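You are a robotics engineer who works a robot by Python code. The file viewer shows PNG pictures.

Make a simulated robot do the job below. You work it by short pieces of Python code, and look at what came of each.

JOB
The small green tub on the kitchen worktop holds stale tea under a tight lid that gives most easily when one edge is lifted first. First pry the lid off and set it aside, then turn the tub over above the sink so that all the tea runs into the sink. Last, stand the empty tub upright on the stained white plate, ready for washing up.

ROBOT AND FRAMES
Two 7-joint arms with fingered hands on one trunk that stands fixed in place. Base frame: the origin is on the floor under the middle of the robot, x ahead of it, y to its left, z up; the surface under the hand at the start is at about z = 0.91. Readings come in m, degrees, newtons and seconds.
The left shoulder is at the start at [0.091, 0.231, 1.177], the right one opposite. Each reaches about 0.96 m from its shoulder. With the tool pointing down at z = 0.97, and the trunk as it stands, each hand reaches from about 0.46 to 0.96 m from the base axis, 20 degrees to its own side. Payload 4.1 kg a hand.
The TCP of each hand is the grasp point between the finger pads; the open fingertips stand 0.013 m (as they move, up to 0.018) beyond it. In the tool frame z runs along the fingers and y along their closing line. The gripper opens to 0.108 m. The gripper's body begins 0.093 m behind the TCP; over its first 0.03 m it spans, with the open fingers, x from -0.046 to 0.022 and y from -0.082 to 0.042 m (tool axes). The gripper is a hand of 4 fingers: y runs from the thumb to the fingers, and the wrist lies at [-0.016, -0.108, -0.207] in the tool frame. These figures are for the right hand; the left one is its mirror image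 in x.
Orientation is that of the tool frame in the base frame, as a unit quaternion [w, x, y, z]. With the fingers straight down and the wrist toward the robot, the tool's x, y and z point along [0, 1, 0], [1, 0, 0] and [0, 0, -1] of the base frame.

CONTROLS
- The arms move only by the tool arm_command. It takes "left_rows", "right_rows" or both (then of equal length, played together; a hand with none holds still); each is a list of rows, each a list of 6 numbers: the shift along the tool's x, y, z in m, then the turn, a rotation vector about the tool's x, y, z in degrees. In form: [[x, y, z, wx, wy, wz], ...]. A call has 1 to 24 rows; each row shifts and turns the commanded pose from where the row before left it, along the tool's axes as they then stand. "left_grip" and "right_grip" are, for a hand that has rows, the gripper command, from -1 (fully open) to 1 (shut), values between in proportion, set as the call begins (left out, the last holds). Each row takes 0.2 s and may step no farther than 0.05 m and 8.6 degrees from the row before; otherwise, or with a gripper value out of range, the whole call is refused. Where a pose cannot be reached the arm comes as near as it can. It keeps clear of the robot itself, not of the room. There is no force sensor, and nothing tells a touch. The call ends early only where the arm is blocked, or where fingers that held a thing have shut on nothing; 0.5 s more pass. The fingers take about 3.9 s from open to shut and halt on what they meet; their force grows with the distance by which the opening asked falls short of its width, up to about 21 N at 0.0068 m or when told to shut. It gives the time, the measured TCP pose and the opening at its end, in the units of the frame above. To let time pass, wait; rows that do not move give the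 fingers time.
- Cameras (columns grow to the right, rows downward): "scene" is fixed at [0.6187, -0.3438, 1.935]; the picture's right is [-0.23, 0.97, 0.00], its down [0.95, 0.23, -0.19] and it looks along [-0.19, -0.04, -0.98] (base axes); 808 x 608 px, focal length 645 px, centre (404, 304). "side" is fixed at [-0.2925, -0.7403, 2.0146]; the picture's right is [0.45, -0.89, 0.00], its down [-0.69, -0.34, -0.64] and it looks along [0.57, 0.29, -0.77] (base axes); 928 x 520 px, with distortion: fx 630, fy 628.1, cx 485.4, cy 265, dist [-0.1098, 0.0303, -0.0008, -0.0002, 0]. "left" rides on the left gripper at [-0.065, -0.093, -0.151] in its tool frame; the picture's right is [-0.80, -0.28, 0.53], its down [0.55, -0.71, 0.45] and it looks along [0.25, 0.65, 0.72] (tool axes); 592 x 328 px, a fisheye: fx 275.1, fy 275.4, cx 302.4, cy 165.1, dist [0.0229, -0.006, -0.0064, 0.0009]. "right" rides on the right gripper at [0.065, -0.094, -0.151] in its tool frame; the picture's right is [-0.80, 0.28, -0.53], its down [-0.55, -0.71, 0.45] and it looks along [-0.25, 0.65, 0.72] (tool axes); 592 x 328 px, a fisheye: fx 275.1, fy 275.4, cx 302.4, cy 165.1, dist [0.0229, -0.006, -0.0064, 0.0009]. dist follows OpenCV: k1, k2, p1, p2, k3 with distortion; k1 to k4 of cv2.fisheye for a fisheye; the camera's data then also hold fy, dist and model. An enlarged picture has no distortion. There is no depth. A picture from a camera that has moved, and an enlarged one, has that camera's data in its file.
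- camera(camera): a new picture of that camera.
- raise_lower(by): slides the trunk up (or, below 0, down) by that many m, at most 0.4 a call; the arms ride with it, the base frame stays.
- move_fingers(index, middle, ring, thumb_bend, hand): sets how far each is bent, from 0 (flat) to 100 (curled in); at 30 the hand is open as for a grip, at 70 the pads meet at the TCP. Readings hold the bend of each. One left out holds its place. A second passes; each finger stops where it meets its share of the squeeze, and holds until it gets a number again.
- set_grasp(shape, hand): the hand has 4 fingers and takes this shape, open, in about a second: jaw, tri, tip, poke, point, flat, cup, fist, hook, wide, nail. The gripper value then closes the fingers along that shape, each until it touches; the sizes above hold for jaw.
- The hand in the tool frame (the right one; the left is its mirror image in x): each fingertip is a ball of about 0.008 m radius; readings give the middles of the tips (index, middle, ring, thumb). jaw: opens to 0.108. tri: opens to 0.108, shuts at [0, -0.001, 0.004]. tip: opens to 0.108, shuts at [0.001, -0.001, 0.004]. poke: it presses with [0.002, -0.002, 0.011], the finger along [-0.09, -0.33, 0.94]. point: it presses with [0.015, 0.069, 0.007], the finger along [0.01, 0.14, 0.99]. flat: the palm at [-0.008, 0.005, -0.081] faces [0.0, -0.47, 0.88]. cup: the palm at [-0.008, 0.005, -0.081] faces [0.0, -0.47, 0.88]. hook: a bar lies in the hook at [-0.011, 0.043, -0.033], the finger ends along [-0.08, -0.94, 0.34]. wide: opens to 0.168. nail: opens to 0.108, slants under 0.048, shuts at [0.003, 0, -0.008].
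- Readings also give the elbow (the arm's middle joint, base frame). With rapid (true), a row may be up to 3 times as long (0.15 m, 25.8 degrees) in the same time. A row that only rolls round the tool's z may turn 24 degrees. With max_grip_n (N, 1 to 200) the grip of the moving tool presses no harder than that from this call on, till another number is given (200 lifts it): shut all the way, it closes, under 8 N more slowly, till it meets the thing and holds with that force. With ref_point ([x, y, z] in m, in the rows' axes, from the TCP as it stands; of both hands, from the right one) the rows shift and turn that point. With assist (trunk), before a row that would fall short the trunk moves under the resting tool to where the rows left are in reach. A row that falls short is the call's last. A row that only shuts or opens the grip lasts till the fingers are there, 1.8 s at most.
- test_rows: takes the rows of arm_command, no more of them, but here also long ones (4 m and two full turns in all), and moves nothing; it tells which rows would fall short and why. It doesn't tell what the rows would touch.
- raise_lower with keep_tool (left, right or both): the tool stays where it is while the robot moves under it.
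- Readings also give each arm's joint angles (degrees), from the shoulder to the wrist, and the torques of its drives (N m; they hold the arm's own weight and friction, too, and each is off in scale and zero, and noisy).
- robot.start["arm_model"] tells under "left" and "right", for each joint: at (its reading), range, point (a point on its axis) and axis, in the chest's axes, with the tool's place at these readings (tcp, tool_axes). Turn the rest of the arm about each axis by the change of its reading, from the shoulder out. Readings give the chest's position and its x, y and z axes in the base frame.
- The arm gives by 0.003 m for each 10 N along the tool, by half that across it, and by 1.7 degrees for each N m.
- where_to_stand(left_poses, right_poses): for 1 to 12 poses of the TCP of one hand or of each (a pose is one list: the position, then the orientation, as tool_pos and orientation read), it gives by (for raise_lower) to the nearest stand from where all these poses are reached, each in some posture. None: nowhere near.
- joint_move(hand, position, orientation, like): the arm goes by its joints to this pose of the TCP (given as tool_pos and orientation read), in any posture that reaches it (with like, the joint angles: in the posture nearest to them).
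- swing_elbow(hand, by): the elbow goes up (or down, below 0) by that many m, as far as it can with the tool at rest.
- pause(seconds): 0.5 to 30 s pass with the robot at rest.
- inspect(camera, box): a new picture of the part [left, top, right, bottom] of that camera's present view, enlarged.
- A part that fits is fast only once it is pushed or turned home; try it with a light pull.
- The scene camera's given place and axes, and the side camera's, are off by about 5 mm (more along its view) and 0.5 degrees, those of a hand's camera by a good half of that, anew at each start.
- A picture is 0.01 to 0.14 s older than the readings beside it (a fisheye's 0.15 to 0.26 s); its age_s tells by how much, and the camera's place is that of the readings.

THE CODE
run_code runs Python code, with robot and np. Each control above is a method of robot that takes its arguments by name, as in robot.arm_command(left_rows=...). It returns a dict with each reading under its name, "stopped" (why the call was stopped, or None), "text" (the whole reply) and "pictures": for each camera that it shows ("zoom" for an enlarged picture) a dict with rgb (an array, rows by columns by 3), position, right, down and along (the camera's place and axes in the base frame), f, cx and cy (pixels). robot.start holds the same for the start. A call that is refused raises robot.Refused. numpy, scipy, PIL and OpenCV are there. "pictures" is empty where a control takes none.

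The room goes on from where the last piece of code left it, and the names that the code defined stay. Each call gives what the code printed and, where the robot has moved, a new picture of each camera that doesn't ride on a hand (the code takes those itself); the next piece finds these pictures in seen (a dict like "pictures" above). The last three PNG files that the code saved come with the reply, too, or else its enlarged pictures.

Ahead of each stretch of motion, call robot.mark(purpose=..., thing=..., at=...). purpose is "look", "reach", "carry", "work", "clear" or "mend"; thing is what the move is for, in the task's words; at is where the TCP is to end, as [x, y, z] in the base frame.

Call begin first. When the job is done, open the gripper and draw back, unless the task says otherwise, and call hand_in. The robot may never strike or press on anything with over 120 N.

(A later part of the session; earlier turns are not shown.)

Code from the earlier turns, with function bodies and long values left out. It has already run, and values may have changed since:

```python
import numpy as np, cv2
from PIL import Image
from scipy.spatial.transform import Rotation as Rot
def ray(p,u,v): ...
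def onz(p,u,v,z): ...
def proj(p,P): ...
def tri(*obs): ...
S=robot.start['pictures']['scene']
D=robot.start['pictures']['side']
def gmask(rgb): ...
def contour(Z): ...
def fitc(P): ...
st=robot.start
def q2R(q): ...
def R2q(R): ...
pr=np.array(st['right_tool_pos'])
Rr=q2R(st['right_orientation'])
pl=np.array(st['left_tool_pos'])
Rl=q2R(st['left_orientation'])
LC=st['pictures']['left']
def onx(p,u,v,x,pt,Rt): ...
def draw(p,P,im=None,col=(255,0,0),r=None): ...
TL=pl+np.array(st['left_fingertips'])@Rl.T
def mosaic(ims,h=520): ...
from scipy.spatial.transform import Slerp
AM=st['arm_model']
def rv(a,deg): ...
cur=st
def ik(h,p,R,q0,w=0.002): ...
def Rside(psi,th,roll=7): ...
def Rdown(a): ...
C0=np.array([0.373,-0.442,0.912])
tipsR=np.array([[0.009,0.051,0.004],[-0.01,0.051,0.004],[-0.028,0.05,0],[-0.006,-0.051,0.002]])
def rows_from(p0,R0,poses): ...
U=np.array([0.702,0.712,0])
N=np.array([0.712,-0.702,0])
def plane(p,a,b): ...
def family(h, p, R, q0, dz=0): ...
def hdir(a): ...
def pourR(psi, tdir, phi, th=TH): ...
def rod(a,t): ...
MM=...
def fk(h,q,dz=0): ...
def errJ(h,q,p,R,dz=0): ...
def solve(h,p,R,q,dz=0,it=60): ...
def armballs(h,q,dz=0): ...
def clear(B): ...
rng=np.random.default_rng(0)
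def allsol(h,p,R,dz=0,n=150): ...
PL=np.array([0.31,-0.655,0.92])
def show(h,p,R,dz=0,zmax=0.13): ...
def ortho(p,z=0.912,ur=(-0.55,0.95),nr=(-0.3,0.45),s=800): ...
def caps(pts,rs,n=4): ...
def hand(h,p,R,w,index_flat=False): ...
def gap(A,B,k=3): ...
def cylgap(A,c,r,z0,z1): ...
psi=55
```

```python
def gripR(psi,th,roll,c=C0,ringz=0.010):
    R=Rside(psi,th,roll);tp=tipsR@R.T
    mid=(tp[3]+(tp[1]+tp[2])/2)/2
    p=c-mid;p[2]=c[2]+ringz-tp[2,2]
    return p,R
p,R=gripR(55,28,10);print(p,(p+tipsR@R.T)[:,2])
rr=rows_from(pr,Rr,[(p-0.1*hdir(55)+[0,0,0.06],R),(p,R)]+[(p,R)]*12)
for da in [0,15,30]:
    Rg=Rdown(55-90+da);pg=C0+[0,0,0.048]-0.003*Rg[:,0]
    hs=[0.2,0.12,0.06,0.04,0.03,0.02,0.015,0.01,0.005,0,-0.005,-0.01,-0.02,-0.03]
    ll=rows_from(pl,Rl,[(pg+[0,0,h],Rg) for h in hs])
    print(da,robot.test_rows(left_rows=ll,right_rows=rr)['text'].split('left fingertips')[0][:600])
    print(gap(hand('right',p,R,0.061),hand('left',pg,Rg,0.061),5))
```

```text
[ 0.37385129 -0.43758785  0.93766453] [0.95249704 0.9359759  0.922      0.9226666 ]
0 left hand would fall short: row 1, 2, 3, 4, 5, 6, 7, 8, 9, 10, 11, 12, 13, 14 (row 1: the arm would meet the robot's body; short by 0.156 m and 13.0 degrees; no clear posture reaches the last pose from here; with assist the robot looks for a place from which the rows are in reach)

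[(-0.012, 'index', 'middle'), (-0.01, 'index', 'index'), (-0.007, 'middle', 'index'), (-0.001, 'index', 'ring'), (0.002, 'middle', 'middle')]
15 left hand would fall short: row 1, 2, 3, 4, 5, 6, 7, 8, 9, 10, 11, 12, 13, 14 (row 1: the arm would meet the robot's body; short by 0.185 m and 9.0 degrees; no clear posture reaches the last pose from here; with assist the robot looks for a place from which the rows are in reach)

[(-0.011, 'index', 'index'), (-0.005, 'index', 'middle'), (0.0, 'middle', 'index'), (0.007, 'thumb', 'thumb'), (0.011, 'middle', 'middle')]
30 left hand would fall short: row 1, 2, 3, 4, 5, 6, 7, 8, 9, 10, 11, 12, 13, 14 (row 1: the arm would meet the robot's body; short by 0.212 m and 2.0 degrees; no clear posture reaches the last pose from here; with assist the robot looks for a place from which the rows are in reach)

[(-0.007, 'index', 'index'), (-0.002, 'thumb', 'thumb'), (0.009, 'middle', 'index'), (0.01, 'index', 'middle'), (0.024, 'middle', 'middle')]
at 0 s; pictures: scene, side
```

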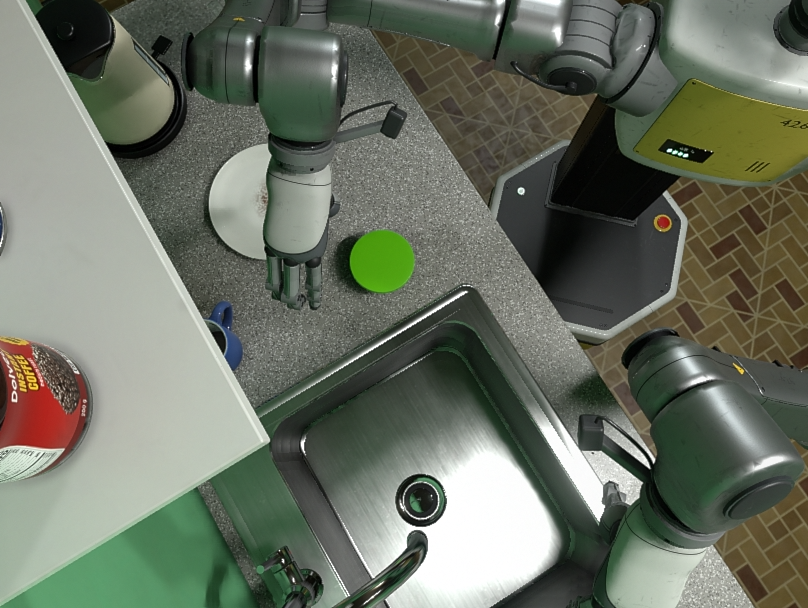

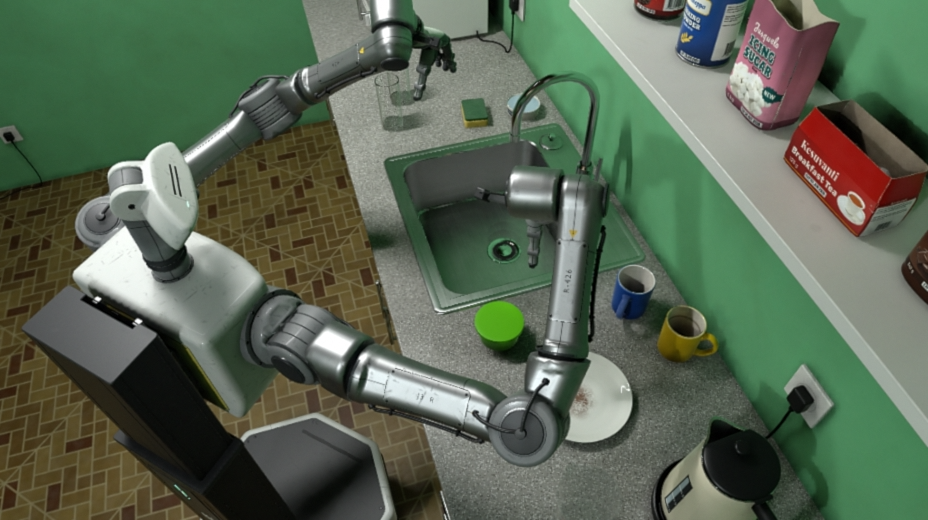

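```python
import re,time
def RsideL(psi,th,roll=0):
    ps,t=np.radians([psi,th])
    f=hdir(psi);z=f*np.cos(t)+np.array([0,0,-np.sin(t)])
    y=hdir(psi+90);x=np.cross(y,z)
    return rv(f,roll)@np.c_[x,y,z]
def brief(t):
    s=t['text']
    if s.startswith('every'):return 'OK'
    return s.split('fall short:')[1].split('with assist')[0].split('fingertips')[0].replace('\n',' ')[:200]
t0=time.time()
for a in [-45,-60,-80,-100,-120,-140,-160,180]:
    R=Rdown(a);p=C0+[0,0,0.048]
    print('down',a,brief(robot.test_rows(left_rows=rows_from(pl,Rl,[(pl,Rl),(p+[0,0,0.08],R),(p,R)]),right_rows=rr[:1]+[[0]*6]*2)))
for ps in [-90,-110,-130,-150,-170]:
    R=RsideL(ps,30,7);p=C0+[0,0,0.028]
    print('side',ps,brief(robot.test_rows(left_rows=rows_from(pl,Rl,[(pl,Rl),(p+[0,0,0.05]-0.08*hdir(ps),R),(p,R)]),right_rows=rr[:1]+[[0]*6]*2)))
for a in [-30,-45,-60,-80]:
    print(a,robot.where_to_stand(left_poses=[list(map(float,C0+[0,0,0.048]))+R2q(Rdown(a))])['text'])
for ps in [-90,-110,-130]:
    print('plate',ps,robot.where_to_stand(left_poses=[list(map(float,PL+[0,0,0.028]))+R2q(RsideL(ps,30,7))])['text'])
print(time.time()-t0)
```

```text
down -45  row 2, 3 (row 2: the arm would meet the robot's body; short by 0.113 m and 11.0 degrees; no clear posture reaches the last pose from here; it does with the tool turned by [-30.0, 0.0, 0.0] degrees ab
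down -60  row 2, 3 (row 2: the arm would meet the robot's body; short by 0.081 m and 10.0 degrees; no clear posture reaches the last pose from here; it does with the tool turned by [-29.0, 8.0, 0.0] degrees ab
down -80  row 2, 3 (row 2: the arm would meet the robot's body; short by 0.047 m and 8.0 degrees; no clear posture reaches the last pose from here; it does with the tool turned by [-15.0, -3.0, 0.0] degrees ab
down -100  row 2, 3 (row 2: the arm would meet the robot's body; short by 0.048 m and 10.0 degrees; no clear posture reaches the last pose from here; it does with the tool turned by [-12.0, -9.0, 0.0] degrees a
down -120  row 2, 3 (row 2: the arm would meet the robot's body; short by 0.059 m and 15.0 degrees; no clear posture reaches the last pose from here; it does with the tool turned by [-14.0, -4.0, 0.0] degrees a
down -140  row 2, 3 (row 2: the arm would meet the robot's body; short by 0.089 m and 25.0 degrees; no clear posture reaches the last pose from here; it does with the tool turned by [-23.0, -19.0, 0.0] degrees 
down -160  row 2, 3 (row 2: the arm would meet the robot's body; short by 0.116 m and 39.0 degrees; no clear posture reaches the last pose from here; 
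down 180  row 2, 3 (row 2: the arm would meet the robot's body; short by 0.381 m and 142.0 degrees; no clear posture reaches the last pose from here; 
side -90 OK
side -110 OK
side -130 OK
side -150 OK
side -170  row 2, 3 (row 2: the arm would meet the robot's body; short by 0.033 m and 8.0 degrees; no clear posture reaches the last pose from here; it does with the tool turned by [3.0, -15.0, 2.0] degrees abo
-30 by: None
-45 by: None
-60 by: None
-80 by: None
plate -90 by: None
plate -110 by: None
plate -130 by: None
11.81441068649292
at 0 s; pictures: scene, side
```

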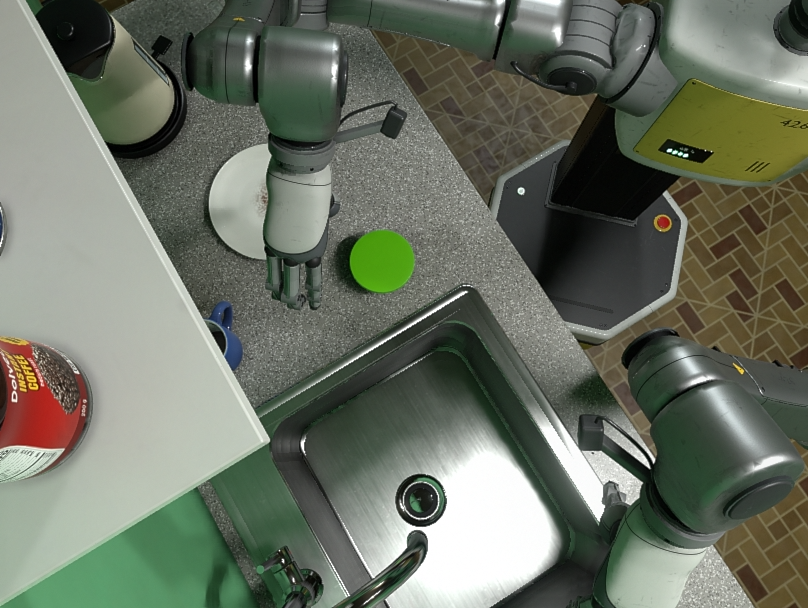

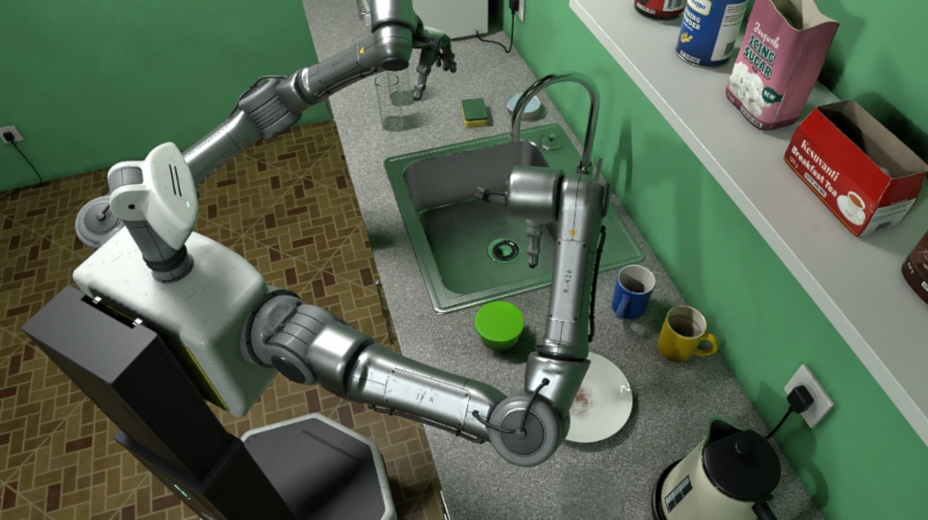

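```python
tipsL=tipsR*[-1,1,1]
def gripL(psi,th,roll,c=C0,ringz=0.010):
    R=RsideL(psi,th,roll);tp=tipsL@R.T
    mid=(tp[3]+(tp[1]+tp[2])/2)/2
    p=c-mid;p[2]=c[2]+ringz-tp[2,2]
    return p,R
def lidR(a,lean,c=C0,h=0.045,xo=-0.006):
    R=Rdown(a);R=rv(R[:,1],lean)@R
    return c+[0,0,h]-R@np.array([xo,0,0.003]),R
psl=-115
p,R=gripL(psl,27,10);print(p,(p+tipsL@R.T)[:,2])
pg,Rg=lidR(psl+90-15,12);print((pg+tipsR@Rg.T)[:,2],Rg[:,2])
H=hand('left',p,R,0.051,True)
print('lid',cylgap(H,C0,.05,.953,.963))
ll=rows_from(pl,Rl,[(p-0.1*hdir(psl)+[0,0,0.06],R),(p,R)]+[(p,R)]*12)
for da in [10,20,30]:
    pg,Rg=lidR(psl+90-da,12)
    hs=[0.2,0.12,0.06,0.04,0.03,0.02,0.015,0.01,0.005,0,-0.005,-0.01,-0.02,-0.03]
    r_=rows_from(pr,Rr,[(pg+[0,0,h],Rg) for h in hs])
    print(da,robot.test_rows(left_rows=ll,right_rows=r_)['text'].split('left fingertips')[0][:500])
    print(gap(H,hand('right',pg,Rg,0.061),5))
for ps in [-100,-115,-130]:
    print(ps);p,R=gripL(ps,27,10);show('left',p,R)
```

```text
[ 0.36968222 -0.4447482   0.93788675] [0.95285167 0.93617974 0.922      0.92287169]
[0.95914053 0.95519021 0.95536039 0.95797815] [ 0.13364306  0.1592696  -0.9781476 ]
lid [(0.0021, 'middle'), (0.0032, 'thumb'), (0.0106, 'index')]
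10 every row is in reach

[(0.001, 'middle', 'index'), (0.008, 'middle', 'middle'), (0.009, 'thumb', 'thumb'), (0.012, 'index', 'index'), (0.02, 'middle', 'ring')]
20 every row is in reach

[(0.004, 'thumb', 'thumb'), (0.007, 'middle', 'index'), (0.013, 'middle', 'middle'), (0.022, 'index', 'index'), (0.025, 'ring', 'index')]
30 every row is in reach

[(-0.002, 'thumb', 'thumb'), (0.013, 'middle', 'index'), (0.02, 'middle', 'middle'), (0.03, 'ring', 'index'), (0.032, 'index', 'index')]
-100
   30 -21 -72 89 -20 -51 106 | e 0.23 0.06 0.85 | -0.6 c0.00
   110 -12 -116 93 -4 -61 -154 | e 0.4 0.0 1.21 | -0.6 c0.00
   129 -18 -126 94 0 -59 -130 | e 0.33 -0.06 1.28 | -0.3 c0.03
-115
   44 -13 -52 86 -156 40 -108 | e 0.32 0.1 0.89 | 0.1 c0.00
   55 -8 -60 87 -160 38 -88 | e 0.37 0.11 0.94 | 0.4 c0.03
   108 -7 -118 86 -26 -43 -145 | e 0.42 0.03 1.21 | -0.5 c0.01
   122 -13 -128 86 -25 -48 -123 | e 0.37 -0.02 1.27 | -0.1 c0.03
   28 -22 -63 92 5 -45 76 | e 0.22 0.06 0.85 | -0.2 c0.01
-130
   63 -6 -66 73 -113 20 -127 | e 0.4 0.11 0.97 | -0.2 c0.02
   81 -2 -79 76 -135 10 -82 | e 0.44 0.1 1.08 | 0.5 c0.03
   84 -1 -81 78 -149 11 -64 | e 0.44 0.1 1.1 | 0.8 c0.03
   92 -2 -102 73 -66 -15 -132 | e 0.44 0.08 1.13 | -0.3 c0.02
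   37 -19 -57 90 34 -45 57 | e 0.27 0.07 0.87 | 0.1 c0.01
   48 -11 -67 90 31 -34 76 | e 0.34 0.1 0.9 | -0.2 c0.01
   57 -7 -75 89 24 -26 94 | e 0.38 0.11 0.94 | -0.5 c0.00
   115 -8 -109 91 148 35 37 | e 0.4 0.01 1.25 | 0.4 c0.03
at 0 s; pictures: scene, side
```

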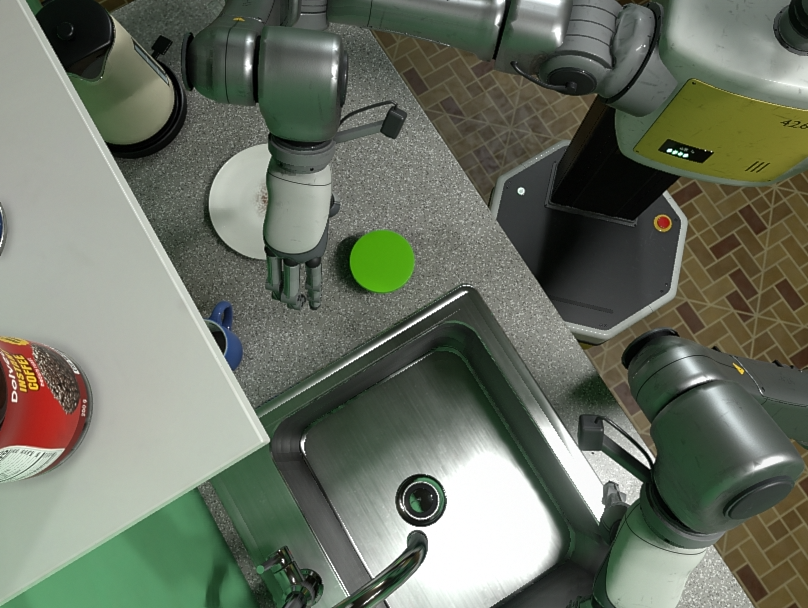

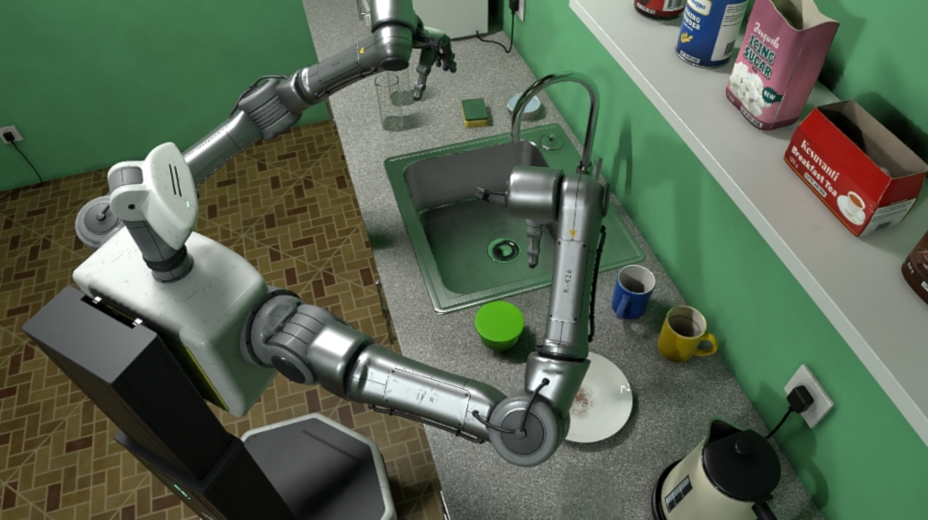

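```python
def show2(h,p,R,dz=0,cond=lambda q:True,n=200):
    for q in allsol(h,p,R,dz,n):
        _,_,pts,axs=fk(h,q,dz);c=clear(armballs(h,q,dz))
        if cond(q): print('  ',*q.round(0).astype(int),'| e',*pts[3].round(2),'| w',*pts[5].round(3),'| %.1f c%.3f'%(axs[5][2],c))
for ps in [-125,-135,-145,-155]:
    print(ps);p,R=gripL(ps,30,10);show2('left',p,R,0,lambda q:40<q[4]+q[6]<230)
    print(brief(robot.test_rows(left_rows=rows_from(pl,Rl,[(pl,Rl),(p+[0,0,0.05]-0.08*hdir(ps),R),(p,R)]))))
```

```text
-125
   70 -3 -87 88 -1 -26 135 | e 0.42 0.11 1.0 | w 0.376 -0.221 1.007 | -0.9 c-0.010
   76 -2 -93 86 -11 -24 154 | e 0.43 0.11 1.04 | w 0.376 -0.221 1.007 | -1.0 c-0.014
   32 -22 -57 92 22 -49 60 | e 0.24 0.06 0.86 | w 0.376 -0.221 1.006 | 0.1 c0.020
   48 -12 -69 91 19 -38 87 | e 0.33 0.1 0.9 | w 0.376 -0.221 1.006 | -0.4 c0.008
   61 -6 -80 90 9 -30 115 | e 0.39 0.11 0.96 | w 0.376 -0.221 1.006 | -0.8 c-0.001
   117 -8 -106 91 163 36 24 | e 0.39 0.0 1.26 | w 0.376 -0.221 1.006 | 0.6 c0.042
   133 -18 -119 92 158 47 53 | e 0.31 -0.06 1.3 | w 0.376 -0.221 1.006 | 0.2 c0.042
OK
-135
   76 -2 -90 81 -2 -9 140 | e 0.43 0.11 1.04 | w 0.415 -0.225 1.006 | -0.9 c-0.012
   78 -2 -92 77 -22 -6 164 | e 0.43 0.11 1.05 | w 0.415 -0.225 1.007 | -0.9 c-0.012
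   36 -22 -51 89 40 -52 45 | e 0.26 0.05 0.87 | w 0.415 -0.225 1.006 | 0.3 c0.019
   49 -12 -63 89 41 -38 63 | e 0.34 0.09 0.91 | w 0.415 -0.225 1.006 | -0.0 c0.017
   59 -7 -73 89 37 -28 81 | e 0.38 0.11 0.95 | w 0.415 -0.225 1.006 | -0.3 c0.017
   66 -4 -80 87 28 -20 99 | e 0.41 0.11 0.99 | w 0.415 -0.225 1.006 | -0.6 c0.013
   72 -3 -86 85 15 -14 118 | e 0.42 0.11 1.02 | w 0.415 -0.225 1.006 | -0.8 c-0.002
   103 -3 -97 87 156 18 10 | e 0.43 0.05 1.2 | w 0.415 -0.225 1.006 | 0.8 c0.042
   136 -22 -128 89 140 52 72 | e 0.3 -0.08 1.29 | w 0.415 -0.225 1.006 | -0.1 c0.042
OK
-145
   73 -5 -83 65 -38 16 169 | e 0.42 0.1 1.02 | w 0.452 -0.236 1.006 | -0.9 c-0.011
   77 -4 -89 69 -19 11 155 | e 0.43 0.1 1.04 | w 0.452 -0.236 1.006 | -1.0 c-0.014
   42 -22 -46 83 56 -55 32 | e 0.29 0.05 0.9 | w 0.452 -0.236 1.006 | 0.5 c0.018
   58 -10 -63 85 66 -35 47 | e 0.37 0.09 0.95 | w 0.452 -0.236 1.006 | 0.3 c0.029
   73 -4 -79 85 68 -15 64 | e 0.42 0.11 1.03 | w 0.452 -0.236 1.006 | -0.0 c0.042
   79 -3 -92 73 1 7 138 | e 0.43 0.1 1.06 | w 0.452 -0.236 1.006 | -0.9 c-0.012
   80 -3 -93 78 21 3 120 | e 0.44 0.1 1.06 | w 0.452 -0.236 1.006 | -0.8 c-0.003
   80 -2 -91 82 44 -2 96 | e 0.44 0.1 1.07 | w 0.452 -0.236 1.006 | -0.5 c0.016
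   94 -3 -89 80 147 -1 7 | e 0.44 0.07 1.15 | w 0.452 -0.236 1.006 | 0.8 c0.042
   95 -2 -92 83 129 4 26 | e 0.44 0.07 1.15 | w 0.452 -0.236 1.006 | 0.6 c0.042
   100 -3 -100 85 113 13 48 | e 0.43 0.06 1.18 | w 0.452 -0.236 1.006 | 0.2 c0.042
   122 -14 -124 84 117 42 73 | e 0.36 -0.03 1.26 | w 0.452 -0.236 1.006 | -0.2 c0.041
OK
-155
   56 -20 -44 49 -86 54 172 | e 0.34 0.04 0.95 | w 0.486 -0.252 1.006 | -0.9 c-0.022
   64 -14 -62 50 -62 43 169 | e 0.38 0.06 0.98 | w 0.486 -0.252 1.006 | -0.9 c-0.011
   71 -10 -76 54 -40 34 161 | e 0.4 0.07 1.01 | w 0.486 -0.252 1.007 | -0.9 c-0.013
   76 -8 -86 57 -20 28 151 | e 0.42 0.07 1.04 | w 0.486 -0.252 1.006 | -1.0 c-0.014
   54 -19 -47 74 78 -54 21 | e 0.34 0.05 0.94 | w 0.486 -0.252 1.006 | 0.6 c0.023
   68 -10 -62 75 97 -36 23 | e 0.4 0.08 1.0 | w 0.486 -0.252 1.006 | 0.6 c0.042
   82 -6 -94 62 2 24 138 | e 0.43 0.07 1.07 | w 0.486 -0.252 1.006 | -0.9 c-0.011
   83 -5 -77 72 132 -22 6 | e 0.43 0.08 1.09 | w 0.486 -0.252 1.006 | 0.8 c0.042
   88 -6 -101 68 27 22 121 | e 0.43 0.07 1.1 | w 0.486 -0.252 1.006 | -0.8 c-0.003
   89 -6 -81 68 152 -22 -8 | e 0.43 0.06 1.12 | w 0.486 -0.252 1.006 | 0.9 c0.042
   95 -6 -106 72 50 23 104 | e 0.43 0.06 1.14 | w 0.486 -0.252 1.006 | -0.6 c0.009
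   103 -7 -113 75 71 29 92 | e 0.42 0.03 1.18 | w 0.486 -0.252 1.006 | -0.5 c0.019
   116 -14 -127 75 92 44 88 | e 0.38 -0.02 1.23 | w 0.486 -0.252 1.007 | -0.4 c0.024
OK
at 0 s; pictures: scene, side
```

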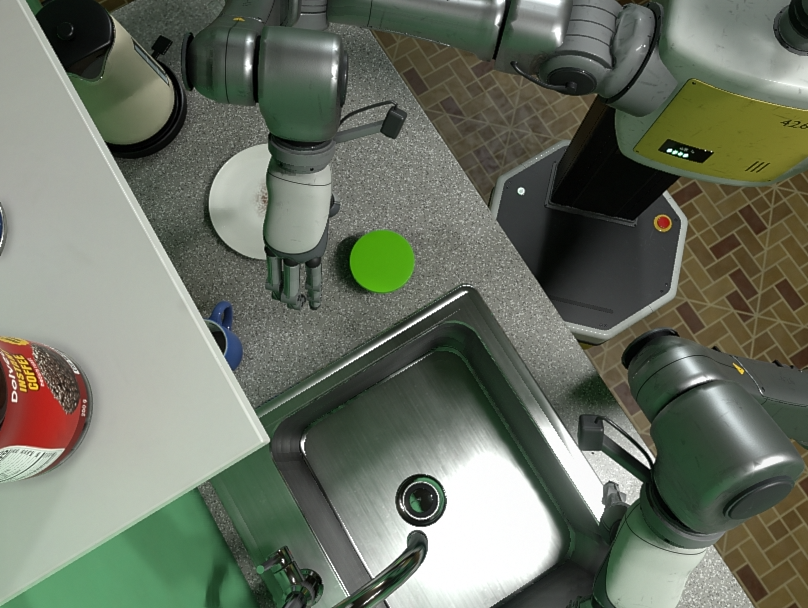

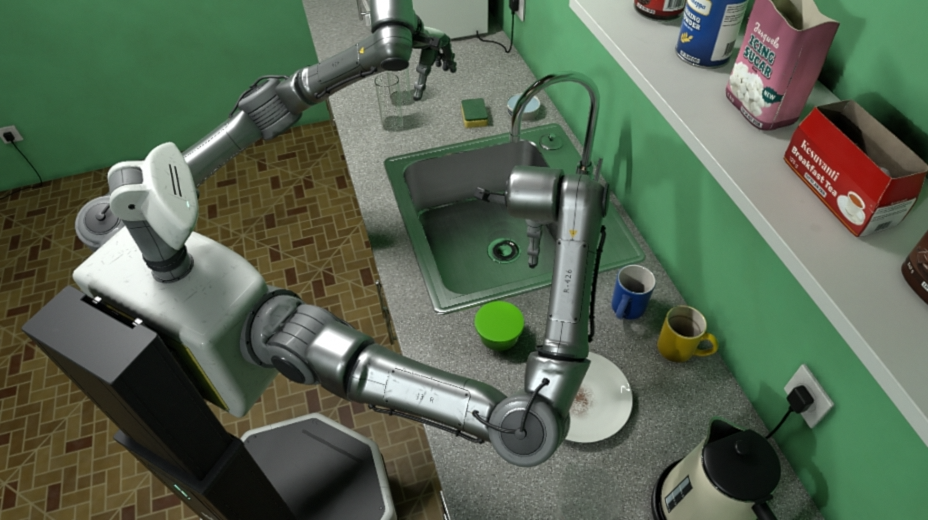

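```python
PSL=-147;THL=28
pG,RG=gripL(PSL,THL,10)
pPre=pG-0.085*hdir(PSL)+[0,0,0.035]
qG,ok=solve('left',pG,RG,[68,-7,-70,82,78,-25,45]);print(qG.round(0),ok,clear(armballs('left',qG)),fk('left',qG)[3][5])
qPre,ok=solve('left',pPre,RG,qG);print(qPre.round(0),ok,clear(armballs('left',qPre)),fk('left',qPre)[2][3])
q0=np.array(st['left_joint angles'])
for s in np.linspace(0,1,9):
    q=q0+(qPre-q0)*s;pp,RR,pts,_=fk('left',q)
    H=hand('left',pp,RR,0.061);A=np.concatenate(list(H.values()))
    print(pp.round(3),'maxn %.3f'%(((A[:,:3]-C0)@N+A[:,3]).max()),'minz %.3f'%(A[:,2]-A[:,3]).min(),'arm %.3f'%clear(armballs('left',q)))
print('spout n,u',(np.array([0.7405,-0.298,0])-C0)@N,(np.array([0.7405,-0.298,0])-C0)@U)
for lean in [12,8]:
    pg,Rg=lidR(PSL+90-18,lean)
    for sgn in [1,-1]:
        piv=C0+[0,0,0.048]-sgn*0.05*Rg[:,1];Q=rv(np.cross(Rg[:,1],[0,0,1]),sgn*15)
        pp,Rp=piv+Q@(pg-piv),Q@Rg
        ps_,Rs_=lidR(-30,lean,C0+0.0*U+0.135*N)
        seq=[(pg+[0,0,.06],Rg),(pg,Rg),(pp,Rp),(pp+[0,0,.05],Rp),(ps_+[0,0,.05],Rs_),(ps_-[0,0,0.036],Rs_)]
        print(lean,sgn,brief(robot.test_rows(right_rows=rows_from(pr,Rr,seq),left_rows=rows_from(pl,Rl,[(pPre,RG)]+[(pG,RG)]*5))),gap(hand('left',pG,RG,.051,True),hand('right',pp,Rp,.058)))
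```

```text
[ 67.  -6. -69.  83.  81. -25.  44.] True 0.03642898274997213 [-0.93184561  0.1372146   0.33593396]
[ 71.   1. -63.  82.  98. -30.  30.] True 0.07142259073954133 [0.43433056 0.1377357  1.02550855]
[ 0.681 -0.136  1.251] maxn 0.063 minz 1.239 arm 0.278
[ 0.676 -0.182  1.195] maxn 0.099 minz 1.180 arm 0.251
[ 0.658 -0.226  1.142] maxn 0.121 minz 1.124 arm 0.224
[ 0.63  -0.267  1.095] maxn 0.134 minz 1.073 arm 0.199
[ 0.594 -0.303  1.054] maxn 0.137 minz 1.030 arm 0.175
[ 0.554 -0.334  1.022] maxn 0.133 minz 0.997 arm 0.152
[ 0.513 -0.36   0.999] maxn 0.122 minz 0.974 arm 0.133
[ 0.474 -0.38   0.983] maxn 0.109 minz 0.960 arm 0.113
[ 0.44  -0.396  0.973] maxn 0.096 minz 0.948 arm 0.071
spout n,u 0.160572 0.36051300000000003
12 1 OK [(0.002, 'thumb', 'thumb'), (0.018, 'index', 'index'), (0.019, 'cam', 'cam')]
12 -1 OK [(0.003, 'middle', 'index'), (0.009, 'middle', 'middle'), (0.019, 'index', 'index')]
8 1 OK [(0.002, 'thumb', 'thumb'), (0.014, 'cam', 'cam'), (0.017, 'index', 'index')]
8 -1 OK [(0.002, 'middle', 'index'), (0.009, 'middle', 'middle'), (0.018, 'index', 'index')]
at 0 s; pictures: scene, side
```

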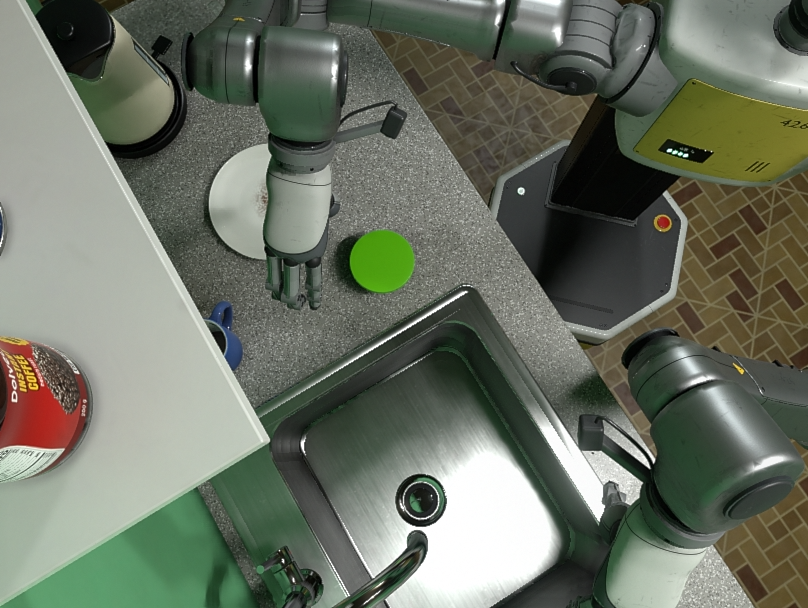

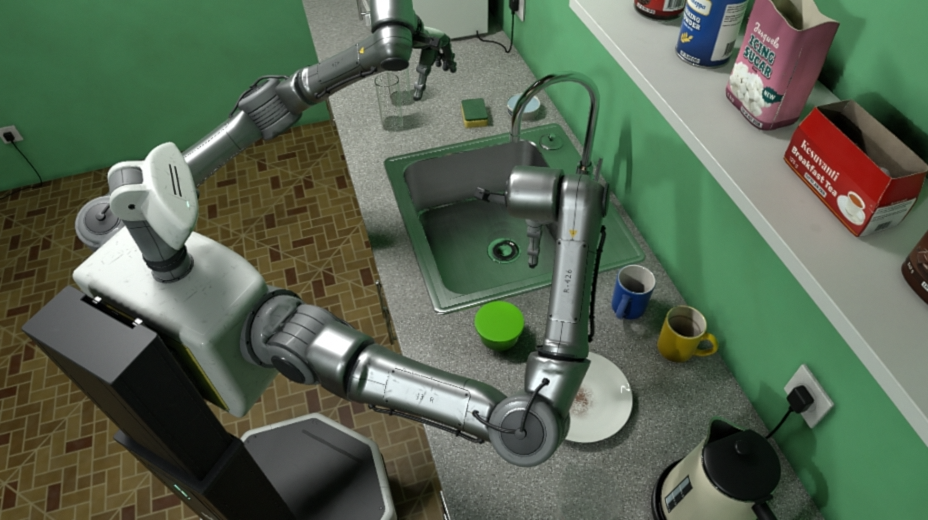

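```python
print(tri((S,417,540),(D,515,140),(LC,940/2,290/2)))
tapP=[]
for uv in [(515,140),(516,120),(522,100),(538,84),(562,77),(585,82),(595,100),(592,130),(585,165)]:
    o,d=ray(D,*uv);P=o+d*((C0@U+0.3605)-o@U)/(d@U);tapP.append(P);print(P.round(3),((P-C0)@N).round(3))
TAP={'tap':np.array(caps(tapP,[0.014]*len(tapP)))}
for s in np.linspace(0,0.7,11):
    q=q0+(qPre-q0)*s;pp,RR,pts,_=fk('left',q)
    H=hand('left',pp,RR,0.061);H['arm']=armballs('left',q);print(round(s,2),gap(H,TAP,1))
print(gap(hand('left',pPre,RG,.061),hand('right',pr,Rr,.061),1))
LZ0=robot.inspect(camera='left',box=[220,100,380,328])['pictures']['zoom']
LZ0b=robot.inspect(camera='left',box=[430,195,510,270])['pictures']['zoom']
Image.fromarray(mosaic([draw(LZ0,TL,r=.008),LZ0b['rgb']],592)).save('a.png')
```

```text
(array([ 0.73644299, -0.29912492,  1.11333497]), [np.float64(0.0042258211751237135), np.float64(0.002007440815018122), np.float64(0.005796074712268309)])
[ 0.74  -0.297  1.113] 0.16
[ 0.74  -0.298  1.168] 0.16
[ 0.749 -0.306  1.218] 0.172
[ 0.773 -0.33   1.251] 0.207
[ 0.812 -0.369  1.257] 0.261
[ 0.852 -0.408  1.233] 0.318
[ 0.875 -0.431  1.179] 0.349
[ 0.878 -0.434  1.093] 0.354
[ 0.875 -0.431  0.986] 0.349
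0.0 [(0.141, 'index', 'tap')]
0.07 [(0.103, 'index', 'tap')]
0.14 [(0.066, 'index', 'tap')]
0.21 [(0.037, 'index', 'tap')]
0.28 [(0.022, 'index', 'tap')]
0.35 [(0.016, 'middle', 'tap')]
0.42 [(0.025, 'ring', 'tap')]
0.49 [(0.049, 'ring', 'tap')]
0.56 [(0.067, 'palm', 'tap')]
0.63 [(0.091, 'palm', 'tap')]
0.7 [(0.115, 'palm', 'tap')]
[(0.165, 'index', 'index')]
at 0 s; pictures: a.png
```

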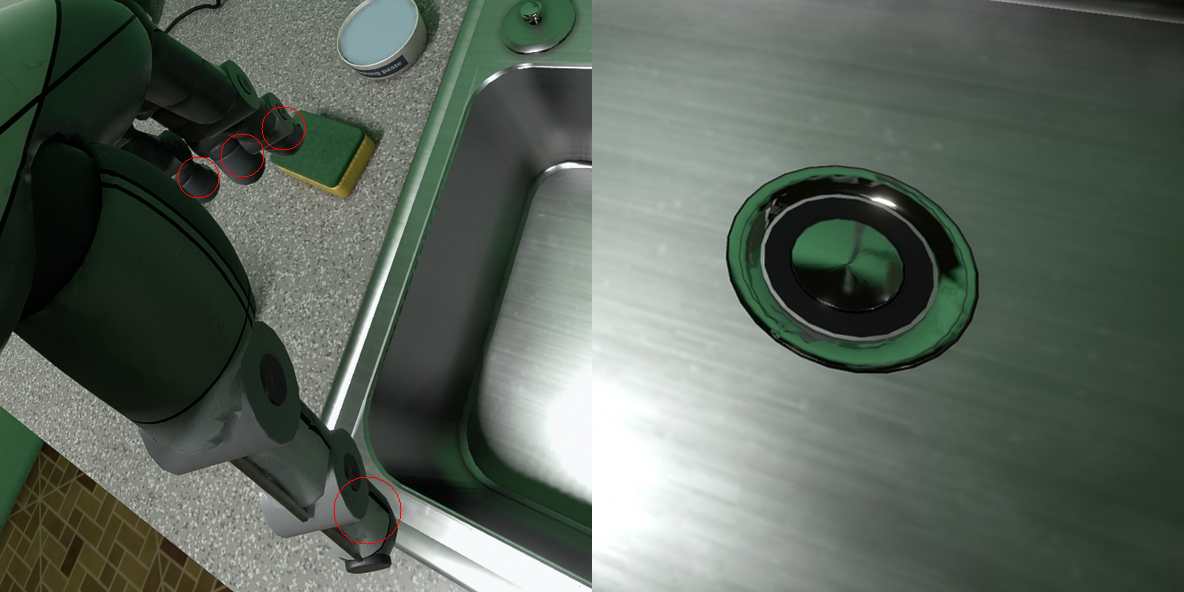

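```python
def pathgap(qa,qb):
    g=[]
    for s in np.linspace(0,1,21):
        q=qa+(qb-qa)*s;pp,RR,pts,_=fk('left',q)
        H=hand('left',pp,RR,0.061);H['arm']=armballs('left',q);g.append(gap(H,TAP,1)[0][0])
    return min(g)
def follow(h,q,poses):
    out=[]
    for p,R in poses:
        q,ok=solve(h,p,R,q);out.append(q)
    return np.array(out)
def lin(a,b,n):
    sl=Slerp([0,1],Rot.from_matrix([a[1],b[1]]))
    return [(a[0]+(b[0]-a[0])*s,sl(s).as_matrix()) for s in np.linspace(0,1,n+1)[1:]]
for back,up,ps in [(0.085,0.035,PSL),(0.065,0.03,PSL),(0.065,0.03,PSL+8)]:
    R=RsideL(ps,THL,10);p=pG-back*hdir(ps)+[0,0,up]
    for seed in ([55,-8,-55,85,70,-45,35],[68,-3,-66,82,85,-28,40],[80,0,-75,82,120,-20,20]):
        q,ok=solve('left',p,R,seed);qe=follow('left',q,lin((p,R),(pG,RG),8))[-1]
        print(back,ps,q.round(0),ok,pathgap(q0,q),qe.round(0),round(clear(armballs('left',qe)),3))
Q=follow('left',q0,lin((pl,Rl),(pPre,RG),30));print(Q[::5].round(0),Q[-1].round(0))
print(min(gap(hand('left',p,R,.061),TAP,1)[0][0] for p,R in lin((pl,Rl),(pPre,RG),30)))
```

```text
0.085 -147 [ 59.  -7. -48.  81.  82. -47.  30.] True 0.022 [ 54. -13. -56.  82.  71. -41.  37.] 0.022
0.085 -147 [ 69.   0. -61.  82.  96. -32.  31.] True 0.015 [ 67.  -6. -70.  83.  81. -24.  44.] 0.036
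0.085 -147 [ 81.   4. -73.  80. 120. -20.  20.] True 0.02 [ 87.  -2. -85.  82. 120.  -5.  27.] 0.036
0.065 -147 [ 58.  -9. -50.  82.  79. -46.  32.] True 0.021 [ 54. -13. -56.  82.  71. -41.  36.] 0.022
0.065 -147 [ 69.  -1. -63.  83.  92. -31.  34.] True 0.014 [ 67.  -6. -69.  83.  81. -25.  44.] 0.036
0.065 -147 [ 82.   3. -76.  81. 119. -17.  22.] True 0.022 [ 87.  -2. -85.  82. 120.  -5.  27.] 0.036
0.065 -139 [ 52.  -7. -53.  91.  61. -43.  48.] True 0.021 [ 54. -13. -56.  82.  71. -41.  37.] 0.022
0.065 -139 [ 66.   2. -69.  92.  63. -24.  65.] True -0.001 [ 72.  -4. -75.  83.  84. -18.  46.] 0.036
0.065 -139 [100.   6. -97.  91. 126.  12.  37.] True 0.025 [ 86.  -2. -86.  83. 110.  -4.  35.] 0.036
[[ 100.    7.  -38.   69.   46. -109.   63.]
 [  91.    5.  -34.   81.   48. -105.   67.]
 [  81.    1.  -32.   89.   49.  -98.   67.]
 [  72.   -3.  -33.   94.   50.  -88.   63.]
 [  63.   -7.  -34.   94.   53.  -77.   55.]
 [  55.  -12.  -36.   89.   60.  -66.   42.]] [ 51. -16. -37.  80.  71. -60.  26.]
0.068
at 0 s; pictures: none, as the robot has not moved
```

```python
def pose(h): return np.array(cur[h+'_tool_pos']),q2R(cur[h+'_orientation'])
def upd(r,show=True):
    global cur
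    cur={**cur,**{k:v for k,v in r.items() if k!='pictures'}}
    if r.get('stopped'):print('STOPPED',r['stopped'])
    return r
def rep(h):
    q=np.array(cur[h+'_joint angles'])
    print(h,'t',cur['t'],cur[h+'_tool_pos'],'gap',cur[h+'_finger_gap'],'bend',cur[h+'_bend'],'\n  q',q,'elbow',cur[h+'_elbow'],'clr %.3f'%clear(armballs(h,q)),'chest',cur['chest position'],'\n  tq',cur[h+'_joint torques'])
def ang(Ra,Rb): return np.degrees(np.linalg.norm(Rot.from_matrix(Ra.T@Rb).as_rotvec()))
def path(start,ways,v=0.035,w=7.0,ease=(True,True),smooth=0,n=None):
    # poses through waypoints, corners rounded, eased at the ends
    D_=[start]
    for b in ways:
        a=D_[-1];L=max(np.linalg.norm(b[0]-a[0])/v,ang(a[1],b[1])/w)
        D_+=lin(a,b,max(1,int(round(L*10))))
    P=np.array([d[0] for d in D_]);Qs=Rot.from_matrix([d[1] for d in D_]).as_quat()
    for i in range(1,len(Qs)):
        if Qs[i]@Qs[i-1]<0:Qs[i]*=-1
    for _ in range(smooth):
        P[1:-1]=(P[:-2]+P[1:-1]*2+P[2:])/4;Qs[1:-1]=(Qs[:-2]+Qs[1:-1]*2+Qs[2:])/4
    L=(len(P)-1)/10
    n=n or int(np.ceil(L+0.9*sum(ease)))
    sp=np.ones(n)
    if n>=4:
        if ease[0]:sp[:2]=[.35,.75]
        if ease[1]:sp[-2:]=[.75,.35]
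    s=np.cumsum(sp)/sp.sum()*(len(P)-1);s[-1]=len(P)-1
    sl=Slerp(np.arange(len(P)),Rot.from_quat(Qs))
    return [(np.array([np.interp(x,np.arange(len(P)),P[:,k]) for k in range(3)]),sl(x).as_matrix()) for x in s]
def run(left=None,right=None,test=False,**kw):
    a={}
    n=max(len(x) for x in (left,right) if x)
    for h,x in (('left',left),('right',right)):
        if x: a[h+'_rows']=rows_from(*pose(h),x)+[[0.]*6]*(n-len(x))
    if test: return robot.test_rows(**a)
    for i in range(0,n,24):
        r=upd(robot.arm_command(**{k:v[i:i+24] for k,v in a.items()},**kw))
        if r.get('stopped'):break
    return r
mid=lin((pl,Rl),(pPre,RG),10)[6]
robot.mark(purpose='reach',thing='small green tub',at=list(map(float,pG)))
r=run(left=path(pose('left'),[mid],v=0.04,w=8.0,ease=(True,False)))
print(r['text']);rep('left')
```

```text
t: 2.9
left_tool_pos: [0.5129, -0.3165, 1.0532]
left_orientation: [0.161, 0.843, 0.38, -0.345]
left_finger_gap: 0.1078
left_shape: jaw
left_bend: [30.0, 30.0, 30.0, 30.0]
left_fingertips: [[-0.0086, 0.0604, 0.0033], [0.0103, 0.0625, 0.0032], [0.0282, 0.0617, -0.0003], [0.006, -0.0609, 0.0021]]
left_joint angles: [74.3, 9.7, -53.5, 97.4, 64.7, -56.7, 69.1]
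left_joint torques: [21.5, 2.42, 10.73, 4.26, -1.09, 1.26, -0.06]
left_elbow: [0.4582, 0.1893, 1.0632]
right_tool_pos: [0.436, -0.4965, 1.1817]
right_orientation: [-0.001, 0.707, 0.707, 0.0]
right_finger_gap: 0.108
right_shape: jaw
right_bend: [30.0, 30.0, 30.0, 30.0]
right_fingertips: [[0.0094, 0.0611, 0.0042], [-0.0101, 0.0617, 0.0041], [-0.0283, 0.0618, -0.0001], [-0.0069, -0.0607, 0.0018]]
right_joint angles: [-1.3, 91.4, 43.1, 103.1, -87.7, 94.4, -166.2]
right_joint torques: [7.82, 16.48, 10.2, -1.3, 0.48, -0.86, 0.12]
right_elbow: [0.0926, -0.6217, 1.1827]
left joints allow a turn about the tool's z of: [100.0, -100.0]
trunk travel left (down, up): [-0.659, 0.281]
chest position: [0.0036, -0.0031, 1.1519]
chest axes: [[1.0, 0.0, -0.0033], [0.0, 1.0, 0.0028], [0.0033, -0.0028, 1.0]]
left t 2.9 [0.5129, -0.3165, 1.0532] gap 0.1078 bend [30.0, 30.0, 30.0, 30.0] 
  q [ 74.3   9.7 -53.5  97.4  64.7 -56.7  69.1] elbow [0.4582, 0.1893, 1.0632] clr 0.145 chest [0.0036, -0.0031, 1.1519] 
  tq [21.5, 2.42, 10.73, 4.26, -1.09, 1.26, -0.06]
at 3 s; pictures: scene, side
```

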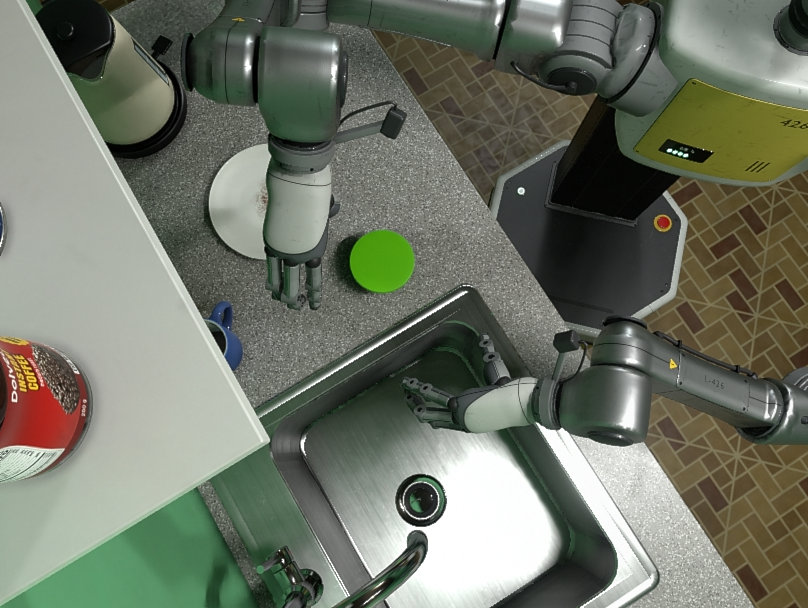

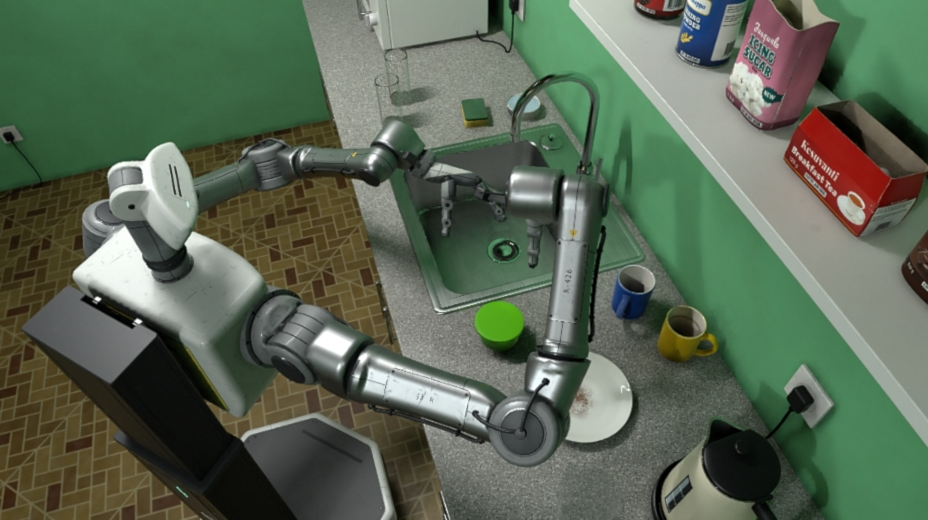

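```python
def zoomat(cam,P,half):
    p=robot.camera(camera=cam)['pictures'][cam];h,w=p['rgb'].shape[:2]
    P=np.array(P);uv=proj(p,P+half*np.array([[1,0,0],[-1,0,0],[0,1,0],[0,-1,0],[0,0,1],[0,0,-1]]))
    b=[max(0,uv[:,0].min()),max(0,uv[:,1].min()),min(w,uv[:,0].max()),min(h,uv[:,1].max())]
    return robot.inspect(camera=cam,box=[int(x) for x in b])['pictures']['zoom']
def tips(h):
    p,R=pose(h);return p+np.array(cur[h+'_fingertips'])@R.T
def save(n,im): Image.fromarray(im).save(n+'.png')
M1=dict(cur=dict(cur),tips=tips('left'),scene=zoomat('scene',pose('left')[0],0.09),side=zoomat('side',pose('left')[0],0.1),right=zoomat('right',pose('left')[0],0.09),left=robot.camera(camera='left')['pictures']['left'])
try: M1['lz']=zoomat('left',C0+[0,0,.03],0.09)
except Exception as e: print(e)
Q=follow('left',np.array(cur['left_joint angles']),lin(pose('left'),(pPre,RG),8)+lin((pPre,RG),(pG,RG),6));print(Q[[7,-1]].round(0),clear(armballs('left',Q[7])))
r=run(left=path(pose('left'),[(pPre,RG)],v=0.04,w=8.0,ease=(False,True)));rep('left')
M2=dict(cur=dict(cur),tips=tips('left'),scene=zoomat('scene',(pPre+pG)/2,0.12),side=zoomat('side',(pPre+pG)/2,0.13),right=zoomat('right',(pPre+pG)/2,0.12),left=robot.camera(camera='left')['pictures']['left'],lz=zoomat('left',C0+[0,0,.03],0.08))
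save('a',mosaic([draw(M1[k],M1['tips'],r=.008) for k in ['scene','right']],600))
save('b',mosaic([draw(M2[k],M2['tips'],r=.008) for k in ['scene','right']],600))
save('c',mosaic([draw(M2[k],M2['tips'],r=.008) for k in ['side','lz']],592))
```

```text
[[ 63.  -4. -54.  81.  88. -40.  31.]
 [ 59. -10. -62.  82.  75. -34.  40.]] 0.059812222706922255
left t 4.4 [0.4397, -0.3967, 0.9757] gap 0.1078 bend [30.0, 30.0, 30.0, 30.0] 
  q [ 65.3  -1.9 -56.4  82.6  90.1 -37.7  32. ] elbow [0.4189, 0.1287, 0.9945] clr 0.069 chest [0.0035, -0.0034, 1.1521] 
  tq [20.33, -0.8, 9.36, 5.94, -0.23, 1.35, -0.16]
at 4 s; pictures: scene, side, a.png, b.png, c.png
```

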